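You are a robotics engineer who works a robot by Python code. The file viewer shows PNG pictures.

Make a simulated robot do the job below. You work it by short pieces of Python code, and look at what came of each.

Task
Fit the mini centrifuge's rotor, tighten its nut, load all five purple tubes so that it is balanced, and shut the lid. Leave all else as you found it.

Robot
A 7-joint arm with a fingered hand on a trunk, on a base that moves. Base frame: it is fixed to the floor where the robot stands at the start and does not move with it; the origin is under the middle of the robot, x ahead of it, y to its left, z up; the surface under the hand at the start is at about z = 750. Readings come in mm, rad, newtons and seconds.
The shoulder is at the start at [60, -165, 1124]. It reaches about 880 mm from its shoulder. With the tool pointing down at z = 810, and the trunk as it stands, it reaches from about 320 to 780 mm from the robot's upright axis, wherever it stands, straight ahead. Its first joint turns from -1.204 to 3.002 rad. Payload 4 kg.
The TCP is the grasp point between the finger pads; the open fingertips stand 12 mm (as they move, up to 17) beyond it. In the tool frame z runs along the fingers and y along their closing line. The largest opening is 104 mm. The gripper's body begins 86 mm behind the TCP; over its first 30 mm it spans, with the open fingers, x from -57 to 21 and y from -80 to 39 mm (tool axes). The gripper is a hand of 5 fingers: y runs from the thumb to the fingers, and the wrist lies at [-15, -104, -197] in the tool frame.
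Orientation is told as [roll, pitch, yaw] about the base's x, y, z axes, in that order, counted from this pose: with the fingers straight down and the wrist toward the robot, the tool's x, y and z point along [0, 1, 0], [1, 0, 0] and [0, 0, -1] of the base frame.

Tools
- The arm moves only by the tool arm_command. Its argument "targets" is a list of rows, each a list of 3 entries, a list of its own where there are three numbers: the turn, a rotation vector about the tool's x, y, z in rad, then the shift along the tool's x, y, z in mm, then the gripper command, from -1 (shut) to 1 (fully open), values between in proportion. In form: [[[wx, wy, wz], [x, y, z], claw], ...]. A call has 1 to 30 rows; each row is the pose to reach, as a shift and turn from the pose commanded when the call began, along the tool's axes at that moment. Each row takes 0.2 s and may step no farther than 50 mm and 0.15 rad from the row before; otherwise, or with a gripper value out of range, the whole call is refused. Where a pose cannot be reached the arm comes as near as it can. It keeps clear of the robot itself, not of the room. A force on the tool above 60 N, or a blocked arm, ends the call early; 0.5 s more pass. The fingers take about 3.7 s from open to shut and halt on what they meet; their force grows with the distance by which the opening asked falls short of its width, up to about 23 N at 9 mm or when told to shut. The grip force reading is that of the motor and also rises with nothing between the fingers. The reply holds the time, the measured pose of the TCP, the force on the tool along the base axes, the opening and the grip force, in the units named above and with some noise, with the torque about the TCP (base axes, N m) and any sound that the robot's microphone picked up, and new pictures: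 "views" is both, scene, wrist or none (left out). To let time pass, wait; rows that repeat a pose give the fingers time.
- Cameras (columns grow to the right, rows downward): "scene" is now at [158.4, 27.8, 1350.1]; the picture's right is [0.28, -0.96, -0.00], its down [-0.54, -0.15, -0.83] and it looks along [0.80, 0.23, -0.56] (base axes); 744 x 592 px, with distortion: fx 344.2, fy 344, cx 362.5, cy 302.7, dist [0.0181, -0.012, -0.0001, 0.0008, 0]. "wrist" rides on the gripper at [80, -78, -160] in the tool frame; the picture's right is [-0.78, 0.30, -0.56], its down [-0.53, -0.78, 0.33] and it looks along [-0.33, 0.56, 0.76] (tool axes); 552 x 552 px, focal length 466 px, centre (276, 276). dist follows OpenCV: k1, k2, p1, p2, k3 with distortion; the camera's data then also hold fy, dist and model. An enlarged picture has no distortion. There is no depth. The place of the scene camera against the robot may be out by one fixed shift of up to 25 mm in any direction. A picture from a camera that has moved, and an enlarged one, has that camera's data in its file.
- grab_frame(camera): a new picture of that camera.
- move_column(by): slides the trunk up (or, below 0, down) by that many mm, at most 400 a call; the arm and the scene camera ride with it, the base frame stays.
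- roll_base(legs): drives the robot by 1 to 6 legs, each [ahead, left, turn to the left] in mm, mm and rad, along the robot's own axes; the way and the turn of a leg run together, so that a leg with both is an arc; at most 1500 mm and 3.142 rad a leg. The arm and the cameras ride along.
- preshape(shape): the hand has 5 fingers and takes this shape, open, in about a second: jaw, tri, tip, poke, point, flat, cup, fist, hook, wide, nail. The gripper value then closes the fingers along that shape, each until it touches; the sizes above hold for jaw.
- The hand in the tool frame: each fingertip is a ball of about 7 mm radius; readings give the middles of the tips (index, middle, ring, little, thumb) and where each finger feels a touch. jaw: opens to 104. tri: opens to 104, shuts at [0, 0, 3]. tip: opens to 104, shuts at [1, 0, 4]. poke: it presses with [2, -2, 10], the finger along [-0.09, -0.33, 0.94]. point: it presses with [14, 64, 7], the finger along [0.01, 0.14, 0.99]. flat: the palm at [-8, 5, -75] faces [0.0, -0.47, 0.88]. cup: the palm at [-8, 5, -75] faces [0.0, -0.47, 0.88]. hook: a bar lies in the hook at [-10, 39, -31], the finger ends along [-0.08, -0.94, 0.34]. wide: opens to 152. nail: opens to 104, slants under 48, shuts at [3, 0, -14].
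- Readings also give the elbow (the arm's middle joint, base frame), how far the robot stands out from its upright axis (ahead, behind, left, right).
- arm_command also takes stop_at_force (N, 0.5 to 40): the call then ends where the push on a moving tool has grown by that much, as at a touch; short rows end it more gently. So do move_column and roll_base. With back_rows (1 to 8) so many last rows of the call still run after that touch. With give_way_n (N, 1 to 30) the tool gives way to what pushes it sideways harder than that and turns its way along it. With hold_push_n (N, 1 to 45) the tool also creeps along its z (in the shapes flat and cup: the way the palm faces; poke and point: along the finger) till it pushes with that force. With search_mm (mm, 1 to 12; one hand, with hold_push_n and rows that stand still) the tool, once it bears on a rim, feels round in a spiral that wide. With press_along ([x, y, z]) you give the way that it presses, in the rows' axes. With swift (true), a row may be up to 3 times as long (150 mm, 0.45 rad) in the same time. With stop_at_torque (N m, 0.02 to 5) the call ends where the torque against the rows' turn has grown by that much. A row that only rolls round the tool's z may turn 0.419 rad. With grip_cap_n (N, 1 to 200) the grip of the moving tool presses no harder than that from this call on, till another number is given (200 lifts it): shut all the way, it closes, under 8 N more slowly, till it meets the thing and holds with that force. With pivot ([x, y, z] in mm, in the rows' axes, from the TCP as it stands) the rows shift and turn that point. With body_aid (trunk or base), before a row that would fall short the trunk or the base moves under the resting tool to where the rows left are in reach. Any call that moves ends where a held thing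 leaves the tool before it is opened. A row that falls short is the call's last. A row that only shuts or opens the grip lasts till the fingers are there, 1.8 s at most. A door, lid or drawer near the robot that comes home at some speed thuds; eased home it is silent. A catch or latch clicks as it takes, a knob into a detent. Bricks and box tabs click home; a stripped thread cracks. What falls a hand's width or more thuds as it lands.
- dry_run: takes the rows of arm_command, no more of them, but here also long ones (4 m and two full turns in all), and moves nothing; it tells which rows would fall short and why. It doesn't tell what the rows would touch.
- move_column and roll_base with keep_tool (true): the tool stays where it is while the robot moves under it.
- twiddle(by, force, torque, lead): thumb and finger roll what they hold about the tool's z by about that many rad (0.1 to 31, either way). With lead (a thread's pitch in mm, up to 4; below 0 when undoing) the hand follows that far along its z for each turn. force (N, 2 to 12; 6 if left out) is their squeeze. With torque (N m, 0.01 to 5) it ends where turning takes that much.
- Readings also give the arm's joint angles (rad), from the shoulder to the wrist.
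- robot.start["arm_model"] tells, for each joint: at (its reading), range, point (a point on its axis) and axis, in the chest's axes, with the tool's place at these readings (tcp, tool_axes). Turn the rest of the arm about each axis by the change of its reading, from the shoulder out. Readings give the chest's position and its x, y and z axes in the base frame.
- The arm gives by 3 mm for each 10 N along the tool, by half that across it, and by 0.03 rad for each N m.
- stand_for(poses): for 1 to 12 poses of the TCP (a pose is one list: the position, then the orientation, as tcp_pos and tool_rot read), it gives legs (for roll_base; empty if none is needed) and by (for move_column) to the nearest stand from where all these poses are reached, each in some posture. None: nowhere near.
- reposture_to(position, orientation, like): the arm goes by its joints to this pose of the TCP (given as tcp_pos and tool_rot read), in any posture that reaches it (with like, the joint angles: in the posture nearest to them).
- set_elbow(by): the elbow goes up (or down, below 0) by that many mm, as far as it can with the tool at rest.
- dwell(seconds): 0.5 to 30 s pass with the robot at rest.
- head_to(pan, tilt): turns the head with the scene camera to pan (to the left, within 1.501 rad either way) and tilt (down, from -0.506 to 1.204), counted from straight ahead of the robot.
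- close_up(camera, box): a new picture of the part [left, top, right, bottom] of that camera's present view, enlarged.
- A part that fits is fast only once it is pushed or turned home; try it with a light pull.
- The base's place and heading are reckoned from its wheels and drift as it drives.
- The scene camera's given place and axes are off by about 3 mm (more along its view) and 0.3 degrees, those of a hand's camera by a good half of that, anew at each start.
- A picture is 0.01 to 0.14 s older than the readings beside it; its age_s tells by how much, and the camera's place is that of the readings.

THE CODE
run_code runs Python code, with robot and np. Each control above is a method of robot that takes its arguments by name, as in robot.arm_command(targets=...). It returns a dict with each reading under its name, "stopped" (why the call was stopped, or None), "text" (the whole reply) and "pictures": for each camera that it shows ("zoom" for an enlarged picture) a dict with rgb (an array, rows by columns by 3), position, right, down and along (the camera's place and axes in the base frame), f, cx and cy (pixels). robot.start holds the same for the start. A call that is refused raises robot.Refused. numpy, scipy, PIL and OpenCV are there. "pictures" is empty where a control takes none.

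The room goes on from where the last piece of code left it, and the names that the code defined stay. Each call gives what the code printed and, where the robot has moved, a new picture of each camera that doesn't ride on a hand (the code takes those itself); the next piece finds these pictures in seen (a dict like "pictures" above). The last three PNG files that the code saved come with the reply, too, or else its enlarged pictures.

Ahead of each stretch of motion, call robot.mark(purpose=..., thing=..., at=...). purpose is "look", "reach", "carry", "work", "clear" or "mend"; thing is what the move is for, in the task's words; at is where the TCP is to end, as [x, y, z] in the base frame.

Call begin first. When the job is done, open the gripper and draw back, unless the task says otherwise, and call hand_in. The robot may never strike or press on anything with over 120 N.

Request:
begin()

```text
The code runs in /workdir/runs/start0.
time: 0.0
tcp_pos: [480.3, 1.8, 1088.7]
tool_rot: [0.0, 0.0, 0.0]
wrist_force: [-0.1, 0.0, 0.2]
moment: [0.02, -0.01, 0.0]
gripper_width: 103.8
gripper_force: 0.0
shape: jaw
fingertips: [[6.5, 58.6, 3.5], [-10.8, 59.2, 3.9], [-28.6, 59.2, 0.3], [-42.7, 56.8, -18.5], [-0.1, -58.3, 1.7]]
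joint angles: [2.014, 0.553, -1.529, 2.018, -1.756, 1.585, -1.682]
elbow: [330.3, -326.3, 1253.7]
trunk travel left (down, up): [-619.0, 291.0]
robot x, y, heading: [2.2, -1.1, 0.004]
stands out: [557.0, 240.0, 240.0, 391.0]
chest position: [3.3, -1.1, 1124.3]
chest axes: [[1.0, 0.0, -0.0025], [0.0, 1.0, 0.0018], [0.0025, -0.0018, 1.0]]
head pan, tilt: [0.281, 0.593]
at 0 s; pictures: scene
```

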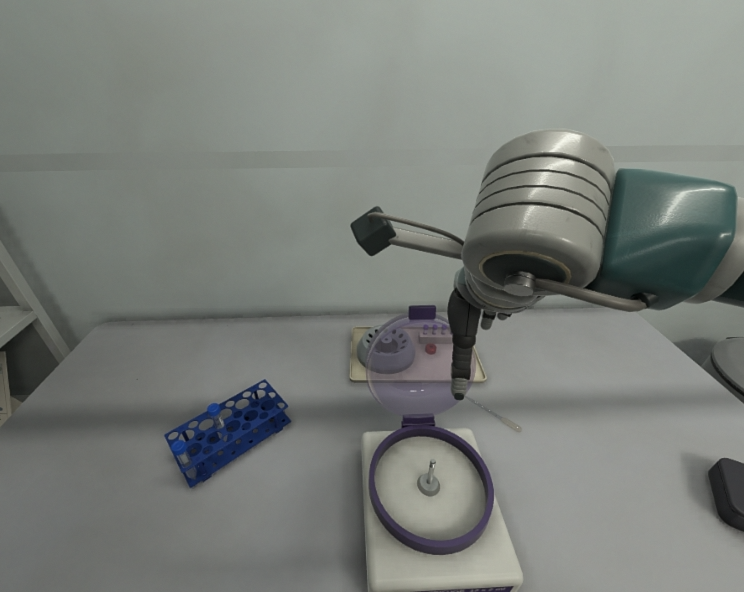

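```python
print(robot.start.keys())
for k,v in robot.start.items():
    if k!='pictures': print(k,v)
from PIL import Image
def save(p,name): Image.fromarray(p['rgb']).save(name)
z1=robot.close_up(camera='scene',box=[335,290,505,420])['pictures']['zoom']; save(z1,'z1.png')
z2=robot.close_up(camera='scene',box=[335,400,545,592])['pictures']['zoom']; save(z2,'z2.png')
w=robot.grab_frame(camera='wrist')['pictures']['wrist']; save(w,'w.png')
for p in (z1,z2,w): print({k:v for k,v in p.items() if k!='rgb'},p['rgb'].shape)
```

```text
dict_keys(['stopped', 'text', 'time', 'tcp_pos', 'tool_rot', 'wrist_force', 'moment', 'gripper_width', 'gripper_force', 'shape', 'fingertips', 'joint angles', 'elbow', 'trunk travel left (down, up)', 'robot x, y, heading', 'stands out', 'chest position', 'chest axes', 'head pan, tilt', 'pictures', 'arm_model'])
stopped None
text time: 0.0
tcp_pos: [480.3, 1.8, 1088.7]
tool_rot: [0.0, 0.0, 0.0]
wrist_force: [-0.1, 0.0, 0.2]
moment: [0.02, -0.01, 0.0]
gripper_width: 103.8
gripper_force: 0.0
shape: jaw
fingertips: [[6.5, 58.6, 3.5], [-10.8, 59.2, 3.9], [-28.6, 59.2, 0.3], [-42.7, 56.8, -18.5], [-0.1, -58.3, 1.7]]
joint angles: [2.014, 0.553, -1.529, 2.018, -1.756, 1.585, -1.682]
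elbow: [330.3, -326.3, 1253.7]
trunk travel left (down, up): [-619.0, 291.0]
robot x, y, heading: [2.2, -1.1, 0.004]
stands out: [557.0, 240.0, 240.0, 391.0]
chest position: [3.3, -1.1, 1124.3]
chest axes: [[1.0, 0.0, -0.0025], [0.0, 1.0, 0.0018], [0.0025, -0.0018, 1.0]]
head pan, tilt: [0.281, 0.593]
time 0.0
tcp_pos [480.3, 1.8, 1088.7]
tool_rot [0.0, 0.0, 0.0]
wrist_force [-0.1, 0.0, 0.2]
moment [0.02, -0.01, 0.0]
gripper_width 103.8
gripper_force 0.0
shape jaw
fingertips [[6.5, 58.6, 3.5], [-10.8, 59.2, 3.9], [-28.6, 59.2, 0.3], [-42.7, 56.8, -18.5], [-0.1, -58.3, 1.7]]
joint angles [2.014, 0.553, -1.529, 2.018, -1.756, 1.585, -1.682]
elbow [330.3, -326.3, 1253.7]
trunk travel left (down, up) [-619.0, 291.0]
robot x, y, heading [2.2, -1.1, 0.004]
stands out [557.0, 240.0, 240.0, 391.0]
chest position [3.3, -1.1, 1124.3]
chest axes [[1.0, 0.0, -0.0025], [0.0, 1.0, 0.0018], [0.0025, -0.0018, 1.0]]
head pan, tilt [0.281, 0.593]
arm_model {'at': [2.01463, 0.55362, -1.52978, 2.01778, -1.75632, 1.58546, -1.68197], 'range': [[-1.15192, 2.96706], [-0.40143, 2.56563], [-2.56563, 2.56563], [0.03491, 2.51327], [-2.86234, 2.86234], [-2.00713, 2.00713], [-3.00197, 3.00197]], 'point': [[57.2, -92.9, 0.2], [57.2, -162.9, 0.4], [135.4, -216.5, 37.9], [327.2, -324.5, 130.8], [353.1, -224.8, 147.6], [370.5, -8.6, 164.4], [403.8, -8.7, 120.6]], 'axis': [[0.0, -1.0, 0.0018], [0.4317, -0.0017, -0.902], [0.7673, -0.5251, 0.3681], [-0.4508, -0.0333, 0.892], [0.0797, 0.9938, 0.0773], [-0.7907, 0.1102, -0.6022], [0.6058, -0.0014, -0.7956]], 'slides': [False, False, False, False, False, False, False], 'tcp': [475.9, 6.1, -32.3], 'tool_axes': [[0.0003, 1.0, -0.0015], [1.0, -0.0003, 0.005], [0.005, -0.0015, -1.0]]}
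{'position': array([ 158.4,   27.8, 1350.1]), 'right': array([ 0.277 , -0.9609, -0.0025]), 'down': array([-0.5396, -0.1535, -0.8278]), 'along': array([ 0.795 ,  0.2306, -0.561 ]), 'f': 1511.2, 'cx': 120.6, 'cy': 65.6, 'age_s': 0.039} (590, 744, 3)
{'position': array([ 158.4,   27.8, 1350.1]), 'right': array([ 0.277 , -0.9609, -0.0025]), 'down': array([-0.5396, -0.1535, -0.8278]), 'along': array([ 0.795 ,  0.2306, -0.561 ]), 'f': 1064.6, 'cx': 133.9, 'cy': -299.6, 'age_s': 0.039} (590, 744, 3)
{'position': array([ 402.8,   81.5, 1249.1]), 'right': array([ 0.2953, -0.7774,  0.5553]), 'down': array([-0.7773, -0.5335, -0.3334]), 'along': array([ 0.5554, -0.3333, -0.7619]), 'f': 465.5, 'cx': 276.0, 'cy': 276.0, 'age_s': 0.053} (552, 552, 3)
at 0 s; pictures: z1.png, z2.png, w.png
```

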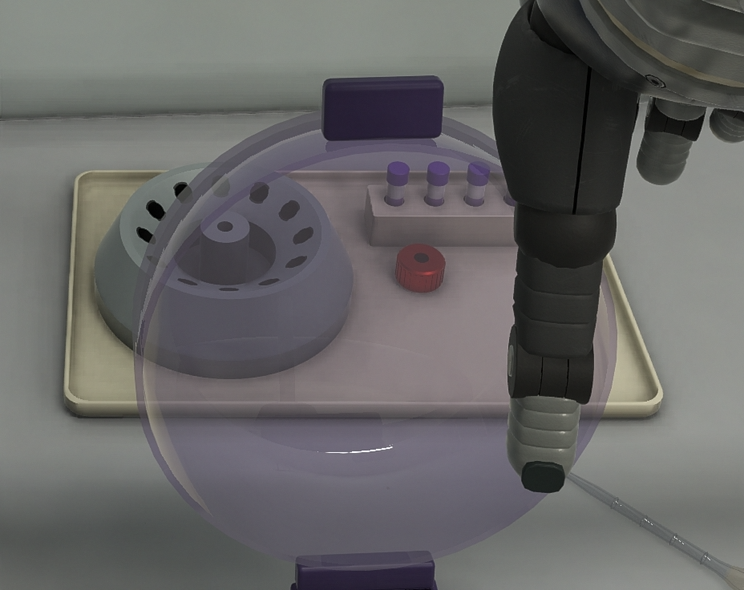

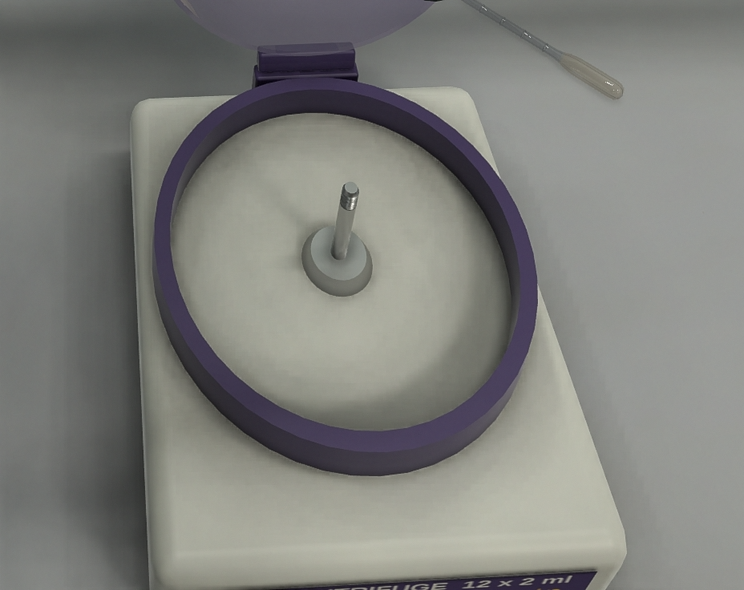

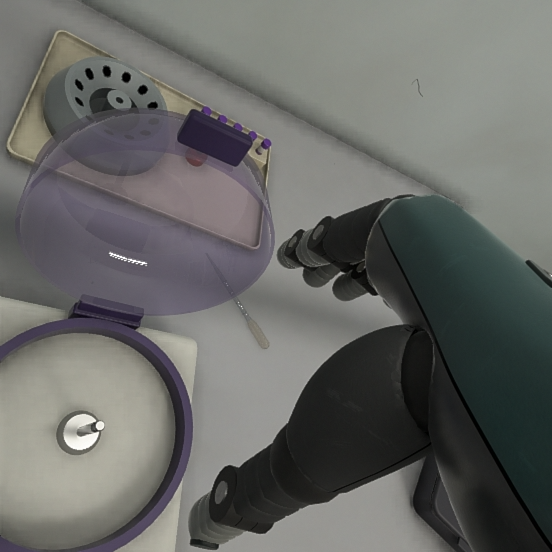

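```python
import cv2, pickle
from scipy.spatial.transform import Rotation as Rot
def ray(p,u,v):
    if 'dist' in p and p['dist'] is not None and np.any(np.array(p['dist'])!=0):
        K=np.array([[p['f'],0,p['cx']],[0,p.get('fy',p['f']),p['cy']],[0,0,1.]])
        x,y=cv2.undistortPoints(np.array([[[u,v]]],float),K,np.array(p['dist'],float))[0,0]
    else:
        x=(u-p['cx'])/p['f']; y=(v-p['cy'])/p['f']
    d=np.array(p['along'])+x*np.array(p['right'])+y*np.array(p['down'])
    return np.array(p['position'],float), d/np.linalg.norm(d)
def onz(p,u,v,z):
    o,d=ray(p,u,v); return o+d*(z-o[2])/d[2]
def tri(*obs):
    A=np.zeros((3,3));b=np.zeros(3);R=[]
    for p,u,v in obs:
        o,d=ray(p,u,v);M=np.eye(3)-np.outer(d,d);A+=M;b+=M@o;R.append((o,M))
    X=np.linalg.solve(A,b)
    return X.round(1),[round(float(np.linalg.norm(M@(X-o))),1) for o,M in R]
def proj(p,X):
    d=np.array(X,float)-np.array(p['position'])
    z=d@p['along']
    return np.stack([p['cx']+p['f']*(d@p['right'])/z, p['cy']+p['f']*(d@p['down'])/z],-1)
def zoom(cam,box,name=None):
    p=robot.close_up(camera=cam,box=[int(b) for b in box])['pictures']['zoom']
    if name: save(p,name)
    return p
s0=robot.start['pictures']['scene']
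print({k:v for k,v in s0.items() if k!='rgb'})
w1=zoom('wrist',[30,40,180,190],'w1.png')
w2=zoom('wrist',[165,80,285,200],'w2.png')
w3=zoom('wrist',[30,380,130,480],'w3.png')
print(tri((z2,351,187),(w,99,425)))
print(tri((z1,225,226),(w,119,99)))
print(tri((z1,398,167),(w,207,110)))
print(tri((z1,75,410),(w,8,152)))
print(tri((z1,660,410),(w,259,250)))
print(tri((z2,621,95),(w,267,348)))
```

```text
{'position': array([ 158.4,   27.8, 1350.1]), 'right': array([ 0.277 , -0.9609, -0.0025]), 'down': array([-0.5396, -0.1535, -0.8278]), 'along': array([ 0.795 ,  0.2306, -0.561 ]), 'f': 344.2, 'cx': 362.5, 'cy': 302.7, 'fy': 344.0, 'dist': array([ 0.0181, -0.012 , -0.0001,  0.0008,  0.    ]), 'model': 'radial', 'age_s': 0.039}
(array([471.7,   8.3, 864.2]), [1.2, 1.2])
(array([856.5, 162.6, 752. ]), [1.6, 1.6])
(array([912.4,  66.1, 777.9]), [3.2, 3.2])
(array([723.3, 219.6, 712.1]), [0.6, 0.6])
(array([787.4, -95.8, 743.3]), [5.6, 5.6])
(array([ 662.3, -159.7,  746.7]), [3.2, 3.2])
at 0 s; pictures: w1.png, w2.png, w3.png
```

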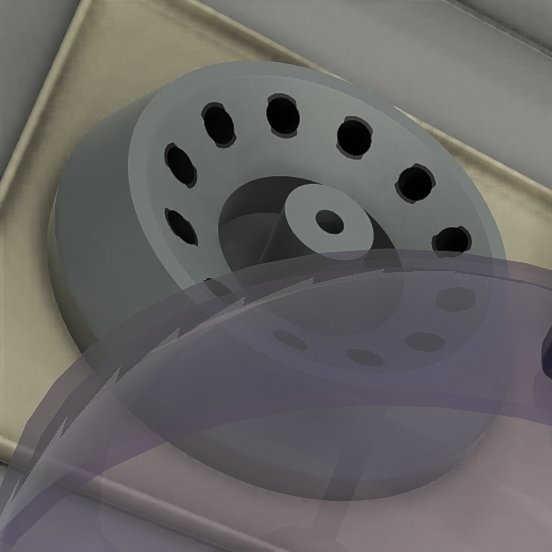

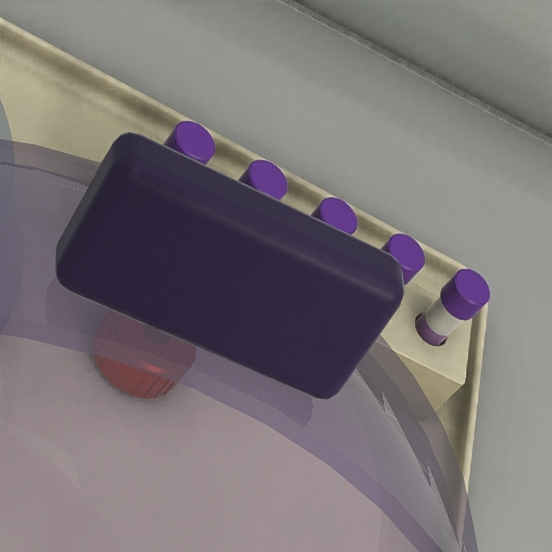

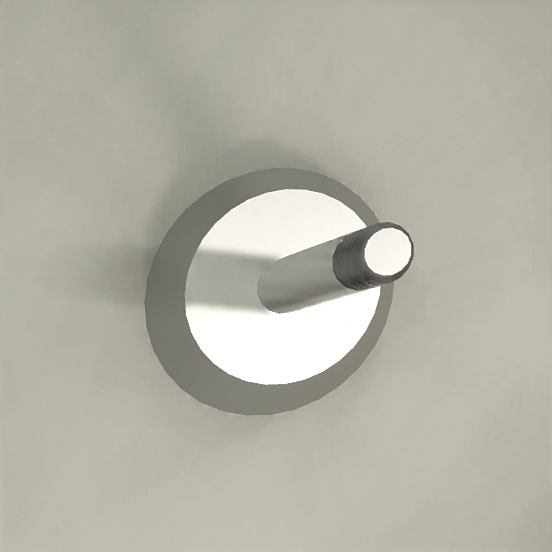

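```python
z3=zoom('scene',[412,318,462,358],'z3.png')
z4=zoom('scene',[440,370,484,405],'z4.png')
z5=zoom('scene',[350,318,426,378],'z5.png')
z6=zoom('scene',[470,295,520,335],'z6.png')
robot.mark(purpose='look',thing='mini centrifuge',at=[480,2,1089])
r=robot.head_to(pan=0.0,tilt=0.95)
print(r['text'])
s1=r['pictures']['scene']
print({k:v for k,v in s1.items() if k!='rgb'})
save(z3,'z3.png');save(z4,'z4.png');save(z5,'z5.png')
```

```text
time: 1.2
tcp_pos: [480.2, 2.1, 1088.9]
tool_rot: [0.002, 0.001, 0.0]
wrist_force: [0.0, 0.0, -0.3]
moment: [-0.01, 0.06, -0.04]
gripper_width: 103.8
gripper_force: 0.0
shape: jaw
fingertips: [[6.5, 58.6, 3.5], [-10.8, 59.2, 3.9], [-28.6, 59.2, 0.3], [-42.7, 56.8, -18.5], [-0.1, -58.3, 1.7]]
joint angles: [2.014, 0.553, -1.529, 2.018, -1.754, 1.585, -1.682]
elbow: [330.3, -326.3, 1253.7]
trunk travel left (down, up): [-619.0, 291.0]
robot x, y, heading: [2.2, -1.1, 0.004]
stands out: [557.0, 240.0, 240.0, 391.0]
chest position: [3.3, -1.1, 1124.3]
chest axes: [[1.0, 0.0, -0.0025], [0.0, 1.0, 0.0019], [0.0025, -0.0019, 1.0]]
head pan, tilt: [0.002, 0.949]
{'position': array([ 140.5,   -2.4, 1314.7]), 'right': array([ 0.0012, -1.    , -0.0019]), 'down': array([-8.146e-01,  1.000e-04, -5.800e-01]), 'along': array([ 0.58  ,  0.0022, -0.8146]), 'f': 344.2, 'cx': 362.5, 'cy': 302.7, 'fy': 344.0, 'dist': array([ 0.0181, -0.012 , -0.0001,  0.0008,  0.    ]), 'model': 'radial', 'age_s': 0.05}
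at 1 s; pictures: scene, z3.png, z4.png, z5.png
```

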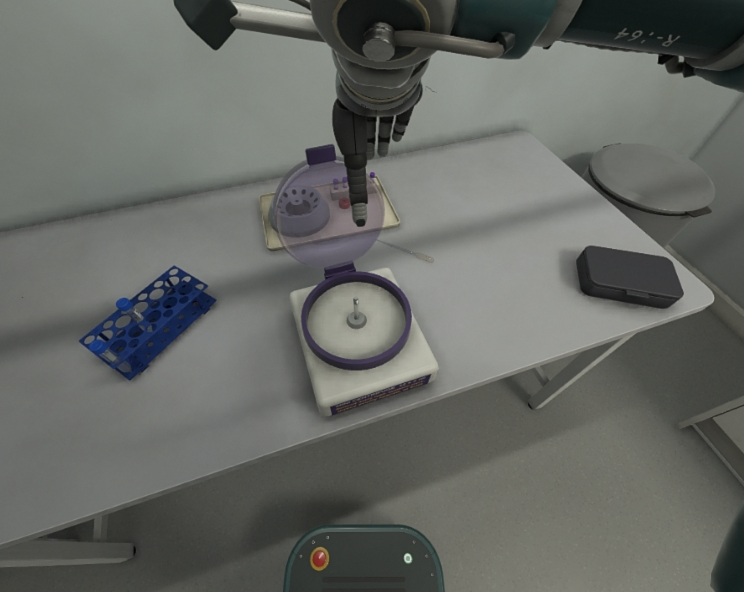

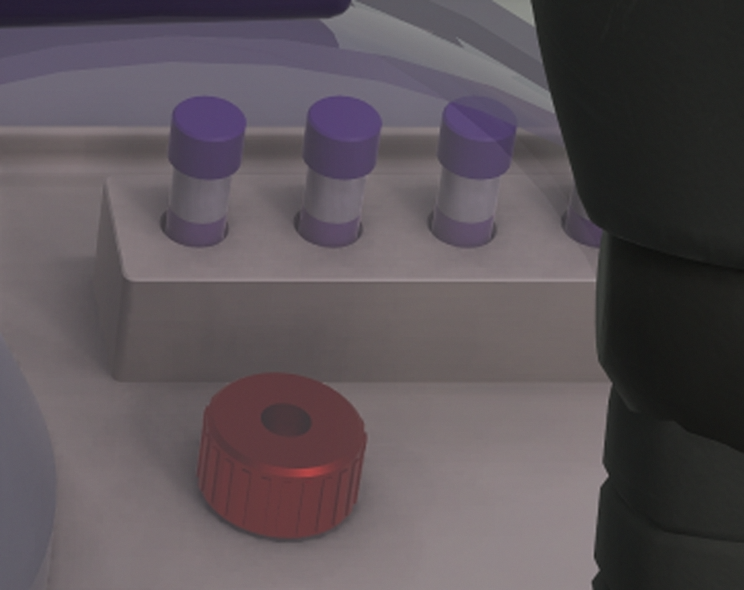

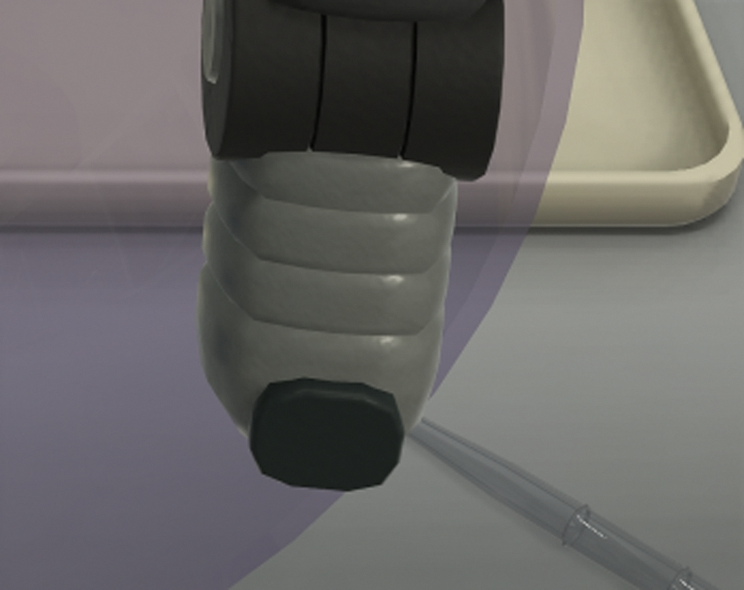

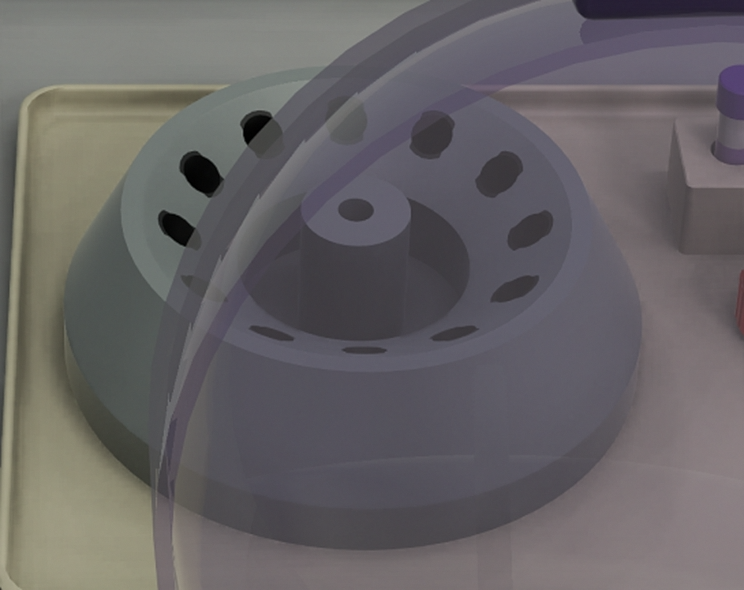

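```python
a1=zoom('scene',[320,350,440,430],'a1.png')
a2=zoom('scene',[285,255,430,375],'a2.png')
a3=zoom('scene',[250,135,410,285],'a3.png')
for uv in [(0,545),(330,433),(700,311),(712,295),(526,131),(0,231),(260,183)]:
    print(uv,onz(s1,*uv,750).round(0))
for uv in [(532,407),(133,553),(363,525)]:
    print(uv,onz(s1,*uv,0).round(0))
print('pipette',onz(w,267,348,753),onz(z2,621,95,753))
print('tray',onz(w,8,152,758),onz(z1,66,405,758))
print('tray',onz(w,260,249,758),onz(z1,661,402,758))
print('tray',onz(w,58,31,758),onz(z1,77,172,758))
```

```text
(0, 545) [142. 488. 750.]
(330, 433) [289.  50. 750.]
(700, 311) [ 522. -662.  750.]
(712, 295) [ 562. -708.  750.]
(526, 131) [1193. -504.  750.]
(0, 231) [751. 856. 750.]
(260, 183) [935. 273. 750.]
(532, 407) [ 585. -649.    0.]
(133, 553) [129. 708.   0.]
(363, 525) [203.  -1.   0.]
pipette [ 661.30032154 -159.73961017  753.        ] [ 654.32714912 -154.94203947  753.        ]
tray [695.86341021 208.32397753 758.        ] [684.67846039 210.81762504 758.        ]
tray [783.43951976 -96.2256657  758.        ] [772.5367754  -88.99421018 758.        ]
tray [882.14081287 262.25469846 758.        ] [874.62162123 264.47846574 758.        ]
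at 1 s; pictures: a1.png, a2.png, a3.png
```

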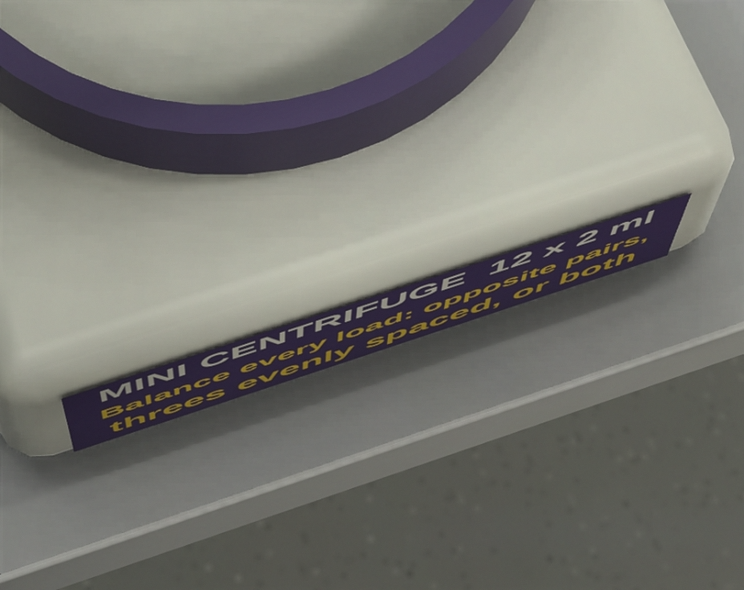

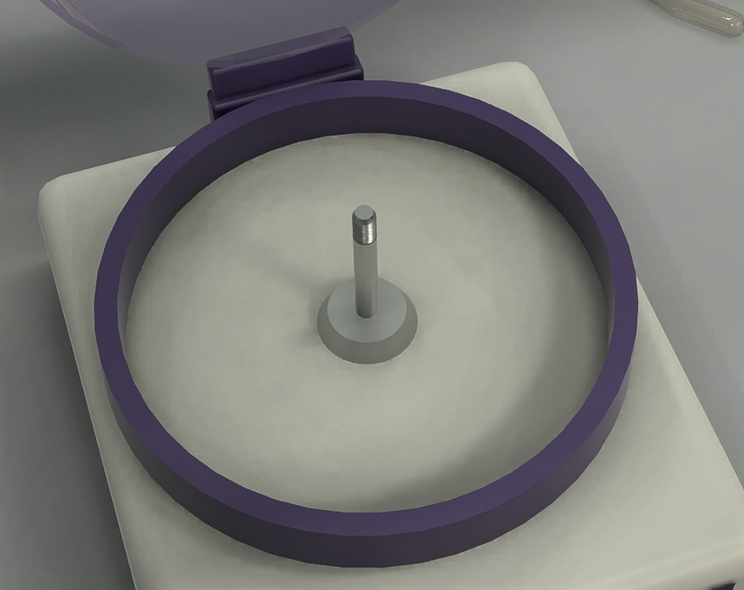

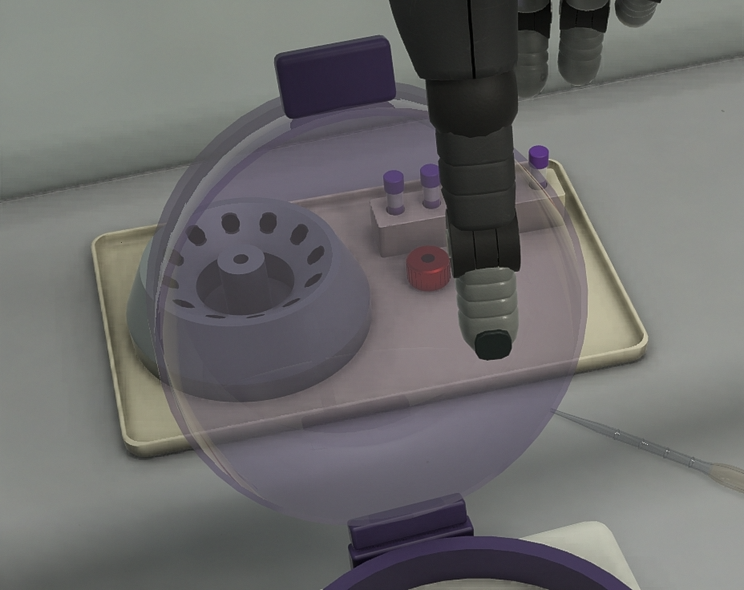

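```python
R0=np.array([[0,1,0],[1,0,0],[0,0,-1.]]).T
def Rof(rpy): return Rot.from_euler('xyz',rpy).as_matrix()@R0
def rpyof(R): return Rot.from_matrix(R@R0.T).as_euler('xyz')
tips=np.array(r['fingertips'])@Rof(r['tool_rot']).T+np.array(r['tcp_pos'])
print(tips)
print(proj(a3,tips).round(0)); print(proj(z1,tips).round(0)); print(proj(w,tips).round(0))
a4=zoom('scene',[335,100,425,235],'a4.png'); print(proj(a4,tips).round(0))
w4=zoom('wrist',[170,200,400,552],'w4.png'); print(proj(w4,tips).round(0))
def draw(p,pts,name,r=3,col=(255,0,0),lines=None):
    im=np.ascontiguousarray(p['rgb']).copy()
    if pts is not None:
        for q in np.atleast_2d(proj(p,pts)):
            cv2.circle(im,(int(round(q[0])),int(round(q[1]))),r,col,1)
    for L in (lines or []):
        q=proj(p,L); cv2.polylines(im,[np.round(q*16).astype(np.int32)],False,col,1,cv2.LINE_AA,4)
    Image.fromarray(im).save(name)
draw(a4,tips,'a4.png');draw(w4,tips,'w4.png')
w5=zoom('wrist',[0,280,272,552],'w5.png')
```

```text
[[ 538.79648371    8.606987   1085.35440874]
 [ 539.39604881   -8.69217841 1084.91920979]
 [ 539.3996132   -26.4993428  1088.48360083]
 [ 537.01838616  -40.63691458 1107.25775386]
 [ 421.89832895    2.0034002  1087.25810424]]
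[[467.  37.]
 [523.  38.]
 [582.  27.]
 [633. -30.]
 [486. 281.]]
[[542. 123.]
 [602. 132.]
 [668. 132.]
 [735.  92.]
 [544. 407.]]
[[288. 251.]
 [315. 269.]
 [346. 286.]
 [392. 293.]
 [211. 513.]]
[[259. 194.]
 [321. 194.]
 [386. 182.]
 [443. 118.]
 [279. 465.]]
[[282.  80.]
 [323. 110.]
 [372. 135.]
 [445. 147.]
 [160. 490.]]
at 1 s; pictures: a4.png, w4.png, w5.png
```

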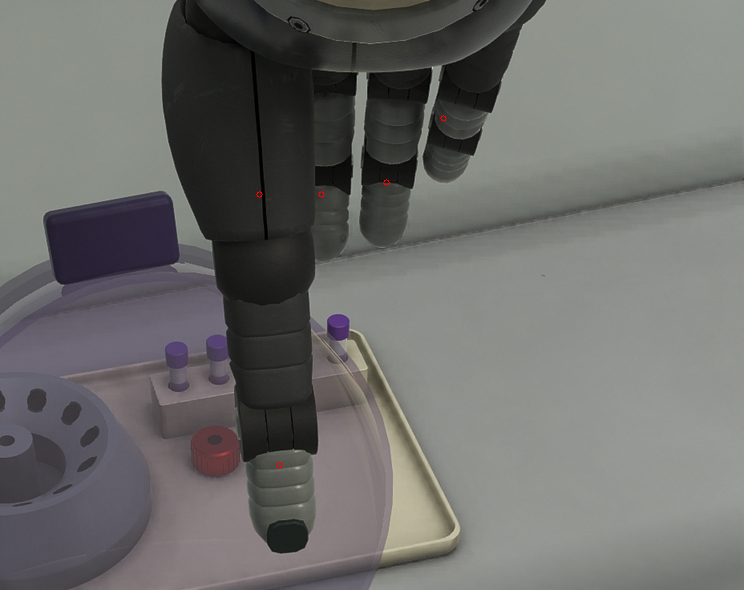

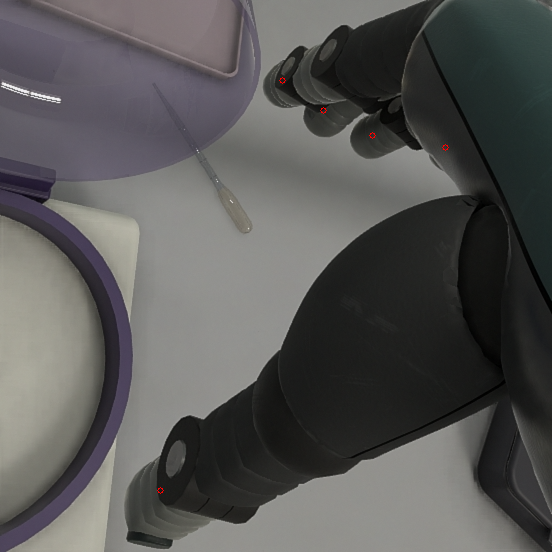

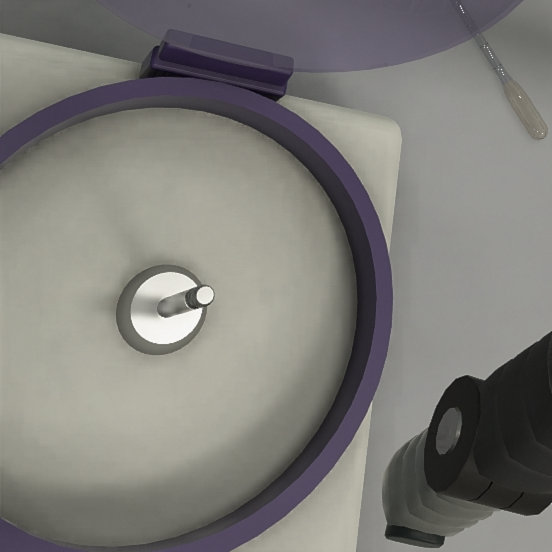

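```python
from scipy.optimize import least_squares
def sh(p,s):
    q=dict(p); q['position']=np.array(p['position'])+s; return q
pts={'shafttop':[('w',w3,388,251),('s',z2,351,187),('s',a2,364,212)],
'flange':[('w',w3,282,286),('s',a2,366,310),('s',z2,339,253)],
'hub':[('w',w1,329,222),('s',z5,356,210),('s',a3,241,258)],
't1':[('w',w2,194,138),('s',z3,209,117),('s',a3,393,176)],
't2':[('w',w2,266,177),('s',z3,344,117),('s',a4,217,342)],
't5':[('w',w2,470,286),('s',a4,338,321)],
'piptip':[('w',w4,154,83),('s',a3,553,410),('s',z4,415,425)],
'pipend':[('w',w5,541,134),('s',z2,617,92),('s',a2,735,28)],
'hingeL':[('w',w5,168,31),('s',z2,259,46),('s',a2,207,61)],
'hingeR':[('w',w5,293,57),('s',z2,353,43),('s',a2,347,28)],
}
ft=[(a4,1,326,238),(a4,2,384,226),(a4,3,445,162),(z1,2,661,160)]
names=list(pts)
def res(x):
    s=x[:3];out=[]
    for i,n in enumerate(names):
        X=x[3+3*i:6+3*i]
        for c,p,u,v in pts[n]:
            q=sh(p,s) if c=='s' else p
            out+=list((proj(q,X)-[u,v])/p['f']*500)
        if n in('piptip','pipend'): out.append((X[2]-753)*0.1)
    for p,i,u,v in ft: out+=list((proj(sh(p,s),tips[i])-[u,v])/p['f']*400)
    return np.array(out)
x0=np.concatenate([[0,0,0]]+[tri(*[o[1:] for o in pts[n]])[0] for n in names])
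sol=least_squares(res,x0);print(sol.x[:3],np.abs(sol.fun).max())
for i,n in enumerate(names): print(n,sol.x[3+3*i:6+3*i].round(1))
print(sol.fun.round(1))
SS=sol.x[:3]
```

```text
[ 3.46861013  0.2779815  10.02883776] 5.7298224507317785
shafttop [468.9   9.8 882.1]
flange [468.8   9.9 823.8]
hub [801.8 151.4 810.6]
t1 [873.   65.4 816.7]
t2 [879.9  43.1 815.9]
t5 [899.8 -24.5 814.3]
piptip [739.4 -38.1 742.7]
pipend [ 657.9 -152.   763.4]
hingeL [561.1  69.4 851.2]
hingeR [581.2  18.  847.1]
[-0.1 -0.1  0.2  0.6 -0.1 -0.6  0.1 -0.   0.1 -0.5 -0.3  0.5 -0.9 -0.3
  0.9  0.4  0.5 -0.5 -0.5 -0.1  0.5  0.6  0.2 -0.7 -0.3 -0.2  0.3  0.8
  0.  -0.7 -0.1  0.   0.  -0.   2.   1.2  3.6  2.  -5.7 -2.6 -1.  -0.3
 -0.4 -0.1  0.8  0.4 -0.6  1.  -0.2 -0.1  0.1  0.6  0.2 -0.6  0.  -0.1
 -0.2  0.6  0.1 -0.6 -1.1 -0.8  0.5 -0.8 -0.7  0.   0.3  1.9]
at 1 s; pictures: none, as the robot has not moved
```

```python
pts['piptip']=pts['piptip'][:2]
sol=least_squares(res,x0);print(sol.x[:3],np.abs(sol.fun).max())
for i,n in enumerate(names): print(n,sol.x[3+3*i:6+3*i].round(1))
SS=sol.x[:3]
S=lambda p: sh(p,SS)
def circ(c,r,z,n=72):
    t=np.linspace(0,2*np.pi,n); return np.stack([c[0]+r*np.cos(t),c[1]+r*np.sin(t),np.full(n,z)],1)
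def fitcirc(obs,c=None,z0=800,r0=50,c0=None,z=None):
    def un(x):
        cc=c if c is not None else x[2:4]; zz=z if z is not None else x[1]; return cc,x[0],zz
    def f(x):
        cc,rr,zz=un(x)
        return [np.linalg.norm(onz(p,u,v,zz)[:2]-cc)-rr for p,u,v in obs]
    s=least_squares(f,[r0,z0]+(list(c0) if c is None else []))
    cc,rr,zz=un(s.x); return np.round(cc,1),round(rr,1),round(zz,1),np.abs(s.fun).max().round(2)
C=sol.x[3:5]
A2=S(a2)
print('ring outer top',fitcirc([(A2,*q) for q in [(366,81),(95,310),(637,305),(368,535)]]+[(w5,392,300),(w5,160,77)],c0=C))
print('ring inner top',fitcirc([(A2,*q) for q in [(366,97),(117,310),(616,305),(368,512)]]+[(w5,374,300),(w5,160,93)],c0=C))
print('floor',fitcirc([(A2,*q) for q in [(366,133),(127,330),(608,325)]]+[(w5,357,300),(w5,160,108)],c0=C))
H=sol.x[9:11]
Z5=S(z5)
print('hub',fitcirc([(Z5,*q) for q in [(302,210),(411,210),(356,246)]]+[(w1,285,210),(w1,373,234),(w1,316,184),(w1,342,260)],c=H,r0=12))
print('top outer',fitcirc([(Z5,*q) for q in [(121,210),(587,218),(356,371),(340,66)]]+[(w1,128,160),(w1,250,61),(w1,505,265)],c=H))
print('top inner',fitcirc([(Z5,*q) for q in [(136,210),(572,218),(356,359)]]+[(w1,146,165),(w1,255,74)],c=H))
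print('recess top',fitcirc([(Z5,*q) for q in [(470,265),(356,341),(243,270)]]+[(w1,218,228),(w1,280,176),(w1,403,280)],c=H,r0=25))
print('base',fitcirc([(Z5,*q) for q in [(366,549),(66,355)]]+[(w1,340,500),(w1,48,240)],c=H,z0=755))
print('base top',fitcirc([(Z5,*q) for q in [(366,508),(64,310),(642,318)]],c=H,z0=765))
print('nut', onz(S(z3),286,419,770),onz(S(z3),283,540,753),onz(S(z3),204,419,770),onz(S(z3),367,430,770))
print('lid tab',tri((S(a3),279,56),(w2,125,134),(S(z1),326,80)),tri((S(a3),387,38),(w2,400,262),(S(z1),440,77)))
print('lid tab low',tri((S(a3),285,117),(w2,58,275),(S(z1),326,139)),tri((S(a3),394,97),(w2,330,397),(S(z1),440,136)))
```

```text
[ 1.76452762 -0.06795441 11.11208116] 1.6691447282845342
shafttop [469.3   9.4 880.2]
flange [469.1   9.5 821.5]
hub [802.6 151.6 809.7]
t1 [874.   65.3 815.8]
t2 [881.   42.9 814.9]
t5 [901.1 -24.9 813.2]
piptip [731.6 -32.4 754.2]
pipend [ 659.  -153.2  761.2]
hingeL [561.8  69.4 849.5]
hingeR [582.   17.7 845.3]
ring outer top (array([469.3,   9.5]), np.float64(94.0), np.float64(835.1), np.float64(0.15))
ring inner top (array([470.3,   9.7]), np.float64(86.5), np.float64(833.3), np.float64(0.81))
floor (array([468.8,   9.3]), np.float64(85.9), np.float64(814.3), np.float64(0.16))
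hub (array([802.6, 151.6]), np.float64(13.6), np.float64(809.9), np.float64(1.48))
top outer (array([802.6, 151.6]), np.float64(58.3), np.float64(810.2), np.float64(2.35))
top inner (array([802.6, 151.6]), np.float64(53.8), np.float64(809.3), np.float64(3.14))
recess top (array([802.6, 151.6]), np.float64(29.0), np.float64(792.7), np.float64(1.07))
base (array([802.6, 151.6]), np.float64(73.4), np.float64(766.3), np.float64(1.83))
base top (array([802.6, 151.6]), np.float64(73.8), np.float64(780.0), np.float64(1.59))
nut [853.35112422  45.24298679 770.        ] [841.2289451   42.48834726 753.        ] [849.42301565  59.01620911 770.        ] [854.32502157  31.3345795  770.        ]
lid tab (array([ 616.7,   81.2, 1046.1]), [0.9, 0.4, 1.3]) (array([ 632.4,   41.9, 1044.2]), [0.8, 0.4, 1.2])
lid tab low (array([ 605.3,   78.7, 1028.8]), [1.1, 0.9, 0.3]) (array([ 618.1,   38.9, 1028.8]), [0.7, 0.3, 0.6])
at 1 s; pictures: none, as the robot has not moved
```

```python
AM=robot.start['arm_model']
Q0=np.array(AM['at']);RG=np.array(AM['range']);PT=np.array(AM['point']);AX=np.array(AM['axis']);AX/=np.linalg.norm(AX,axis=1)[:,None]
T0=np.array(AM['tcp']);TA=np.array(AM['tool_axes']).T
def rod(a,t):
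    K=np.array([[0,-a[2],a[1]],[a[2],0,-a[0]],[-a[1],a[0],0]]);return np.eye(3)+np.sin(t)*K+(1-np.cos(t))*K@K
def fk(q):
    R=np.eye(3);t=np.zeros(3);P=[];A=[]
    for i in range(7):
        P.append(R@PT[i]+t);A.append(R@AX[i])
        Ri=rod(AX[i],q[i]-Q0[i]); t=t+R@(PT[i]-Ri@PT[i]); R=R@Ri
    return R@T0+t,R@TA,np.array(P),np.array(A)
QM=RG.mean(1);QW=(RG[:,1]-RG[:,0])/2
def ik(p,R,q,it=60,null=0.15):
    q=q.copy()
    for k in range(it):
        t,Rt,P,A=fk(q)
        e=np.concatenate([(p-t)/300,Rot.from_matrix(R@Rt.T).as_rotvec()])
        J=np.vstack([np.cross(A,t-P).T/300,A.T])
        Ji=J.T@np.linalg.inv(J@J.T+1e-3*np.eye(6))
        x=(q-QM)/QW
        dq=Ji@e+(np.eye(7)-Ji@J)@(-null*x**5*5)*(k<it-8)
        dq*=min(1,0.4/max(np.abs(dq).max(),1e-9))
        q=np.clip(q+dq,RG[:,0],RG[:,1])
    t,Rt,P,A=fk(q)
    return q,np.linalg.norm(p-t)+300*np.linalg.norm(Rot.from_matrix(R@Rt.T).as_rotvec()),P
aT=0.32
U=np.array([np.cos(aT),np.sin(aT),0]);V=np.array([-np.sin(aT),np.cos(aT),0]);Z=np.array([0,0,1.])
C=np.array([469.2,9.5,0])
def uvz(u,v,z): return C+u*U+v*V+z*Z
def touv(p): d=np.array(p)-C; return np.stack([d@U,d@V,d@Z],-1)
for n,p in dict(hL=[561.8,69.4,849.5],hR=[582,17.7,845.3],tL=[616.7,81.2,1046],tR=[632.4,41.9,1044],rot=[802.6,151.6,810],nut=[850,45,775],t1=[874,65.3,815],t5=[901,-25,813]).items(): print(n,touv(p).round(0))
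# lid cloud
la=np.radians(14); Ld=np.sin(la)*U+np.cos(la)*Z; Ln=np.cos(la)*U-np.sin(la)*Z
Lc=uvz(102,0,838)+102*Ld
LID=np.array([Lc+94*np.cos(b)*(np.cos(t)*Ld+np.sin(t)*V)+75*np.sin(b)*Ln for b in np.linspace(0,1.5,6) for t in np.linspace(0,6.28,30)]+[uvz(163,v,1046) for v in(-22,0,22)])
def segd(a,b,X):
    d=b-a;t=np.clip((X-a)@d/(d@d),0,1);return np.linalg.norm(X-a-t[:,None]*d,axis=1).min()
def Rtool(yaw,tilt=0): return Rof([0,0,yaw])@rod([0,1,0],tilt)
def evalstand(bu,bv,h,zc,poses,verbose=False):
    b=uvz(bu,bv,zc);Rb=rod(Z,h);q=Q0.copy();out=[]
    for n,p,R in poses:
        q,e,P=ik(Rb.T@(np.array(p)-b),Rb.T@R,Q0)
        P=P@Rb.T+b
        m=np.minimum(q-RG[:,0],RG[:,1]-q).min()
        cl=min(segd(P[3],P[5],LID)-55,segd(P[1],P[3],LID)-60,np.linalg.norm(LID-(p+R@[80,-78,-160]),axis=1).min()-30)
        out.append((e,m,cl))
        if verbose: print(n,'err',round(e,1),'marg',round(m,2),'clr',round(cl),q.round(2),'elb',P[3].round(0))
    return np.array(out)
d=np.radians
poses=[('rotor',[803,152,800],Rtool(aT+d(65))),('rotorC',[469,9,880],Rtool(aT+d(45))),('rotorCup',[469,9,970],Rtool(aT+d(45))),('nut',[850,45,770],Rtool(aT+d(50))),
('t1',[874,65,810],Rtool(aT+d(35))),('t5',[901,-25,810],Rtool(aT+d(30)))]
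for y in(-15,45,105):
    for t in(-20,20): poses.append((f'ins{y},{t}',[469,9,880],Rtool(aT+d(y),d(t))))
for st in [(-340,-200,0.85,1200),(-340,-250,0.9,1250)]:
    print(st,uvz(*st[:2],0).round(0)); evalstand(*st,poses,True)
print(robot.stand_for(poses=[list(map(float,p))+list(map(float,rpyof(R))) for n,p,R in poses])['text'])
```

```text
hL [107.  28. 850.]
hR [110. -28. 845.]
tL [ 163.   22. 1046.]
tR [ 165.  -21. 1044.]
rot [361.  30. 810.]
nut [373. -86. 775.]
t1 [402. -74. 815.]
t5 [ 399. -169.  813.]
(-340, -200, 0.85, 1200) [ 209. -287.    0.]
rotor err 210.3 marg 0.0 clr 24 [ 1.16  0.46 -1.33  0.75 -1.57  0.74 -3.  ] elb [ 661. -222. 1080.]
rotorC err 0.0 marg 0.18 clr 144 [ 1.37  0.65 -1.85  2.34 -2.62  1.38 -1.53] elb [ 694. -269. 1140.]
rotorCup err 0.0 marg 0.09 clr 196 [ 1.67  0.65 -1.8   2.42 -2.3   1.4  -1.51] elb [ 698. -266. 1225.]
nut err 61.9 marg 0.0 clr 53 [ 1.2   0.76 -1.66  1.05 -1.61  0.49 -3.  ] elb [ 694. -316. 1104.]
t1 err 0.0 marg 0.34 clr 69 [ 1.34  0.72 -1.8   1.06 -1.85  0.55 -2.66] elb [ 699. -294. 1135.]
t5 err 0.0 marg 0.41 clr 105 [ 1.32  0.94 -1.78  1.22 -1.93  0.54 -2.59] elb [ 705. -368. 1143.]
ins-15,-20 err 0.0 marg 0.34 clr 150 [ 1.76  0.   -2.16  1.85 -1.63  1.67 -0.66] elb [ 580.  -89. 1255.]
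ins-15,20 err 0.0 marg 0.22 clr 162 [ 1.73  0.2  -2.25  2.3  -2.31  1.61  0.03] elb [ 628. -134. 1241.]
ins45,-20 err 0.0 marg 0.26 clr 158 [ 1.71  0.23 -2.18  2.26 -2.4   1.54 -1.3 ] elb [ 636. -143. 1237.]
ins45,20 err 0.0 marg 0.18 clr 125 [ 0.81  0.88 -1.29  2.33 -2.61  1.09 -1.82] elb [ 671. -388. 1047.]
ins105,-20 err 0.0 marg 0.19 clr 131 [ 1.45  0.8  -1.95  2.33 -2.6   0.83 -2.63] elb [ 706. -317. 1163.]
ins105,20 err 136.6 marg 0.0 clr 12 [ 0.88  0.75 -1.13  1.9  -1.55  1.13 -3.  ] elb [ 671. -342. 1041.]
(-340, -250, 0.9, 1250) [ 225. -335.    0.]
rotor err 334.8 marg 0.0 clr 24 [ 1.14  0.18 -1.12  0.2  -1.51  0.72 -3.  ] elb [ 616. -175. 1119.]
rotorC err 0.0 marg 0.17 clr 147 [ 1.32  0.53 -1.92  2.15 -2.69  1.32 -1.45] elb [ 692. -259. 1170.]
rotorCup err 0.0 marg 0.24 clr 198 [ 1.57  0.54 -1.87  2.27 -2.43  1.37 -1.45] elb [ 700. -255. 1245.]
nut err 81.8 marg 0.0 clr 53 [ 1.09  0.63 -1.6   0.84 -1.59  0.44 -3.  ] elb [ 691. -305. 1119.]
t1 err 0.0 marg 0.35 clr 69 [ 1.25  0.59 -1.8   0.86 -1.83  0.48 -2.65] elb [ 697. -283. 1155.]
t5 err 0.0 marg 0.54 clr 105 [ 1.24  0.83 -1.82  1.09 -1.99  0.46 -2.46] elb [ 718. -360. 1169.]
ins-15,-20 err 0.0 marg 0.3 clr 152 [ 1.59 -0.04 -2.15  1.63 -1.72  1.7  -0.72] elb [ 575. -107. 1246.]
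ins-15,20 err 0.0 marg 0.32 clr 166 [ 1.58  0.15 -2.24  2.09 -2.37  1.6  -0.01] elb [ 626. -147. 1240.]
ins45,-20 err 0.0 marg 0.38 clr 163 [ 1.57  0.17 -2.19  2.05 -2.45  1.51 -1.32] elb [ 630. -152. 1241.]
ins45,20 err 0.0 marg 0.13 clr 125 [ 0.75  0.76 -1.33  2.16 -2.74  1.05 -1.79] elb [ 674. -387. 1065.]
ins105,-20 err 0.0 marg 0.16 clr 131 [ 1.31  0.68 -1.92  2.15 -2.71  0.82 -2.58] elb [ 710. -308. 1174.]
ins105,20 err 150.8 marg 0.0 clr 12 [ 0.91  0.67 -1.27  1.74 -1.56  0.99 -3.  ] elb [ 682. -338. 1086.]
legs: [[150.0, 0.0, 0.0], [0.0, 0.0, 1.047]]
by: -300.0
at 1 s; pictures: scene
```

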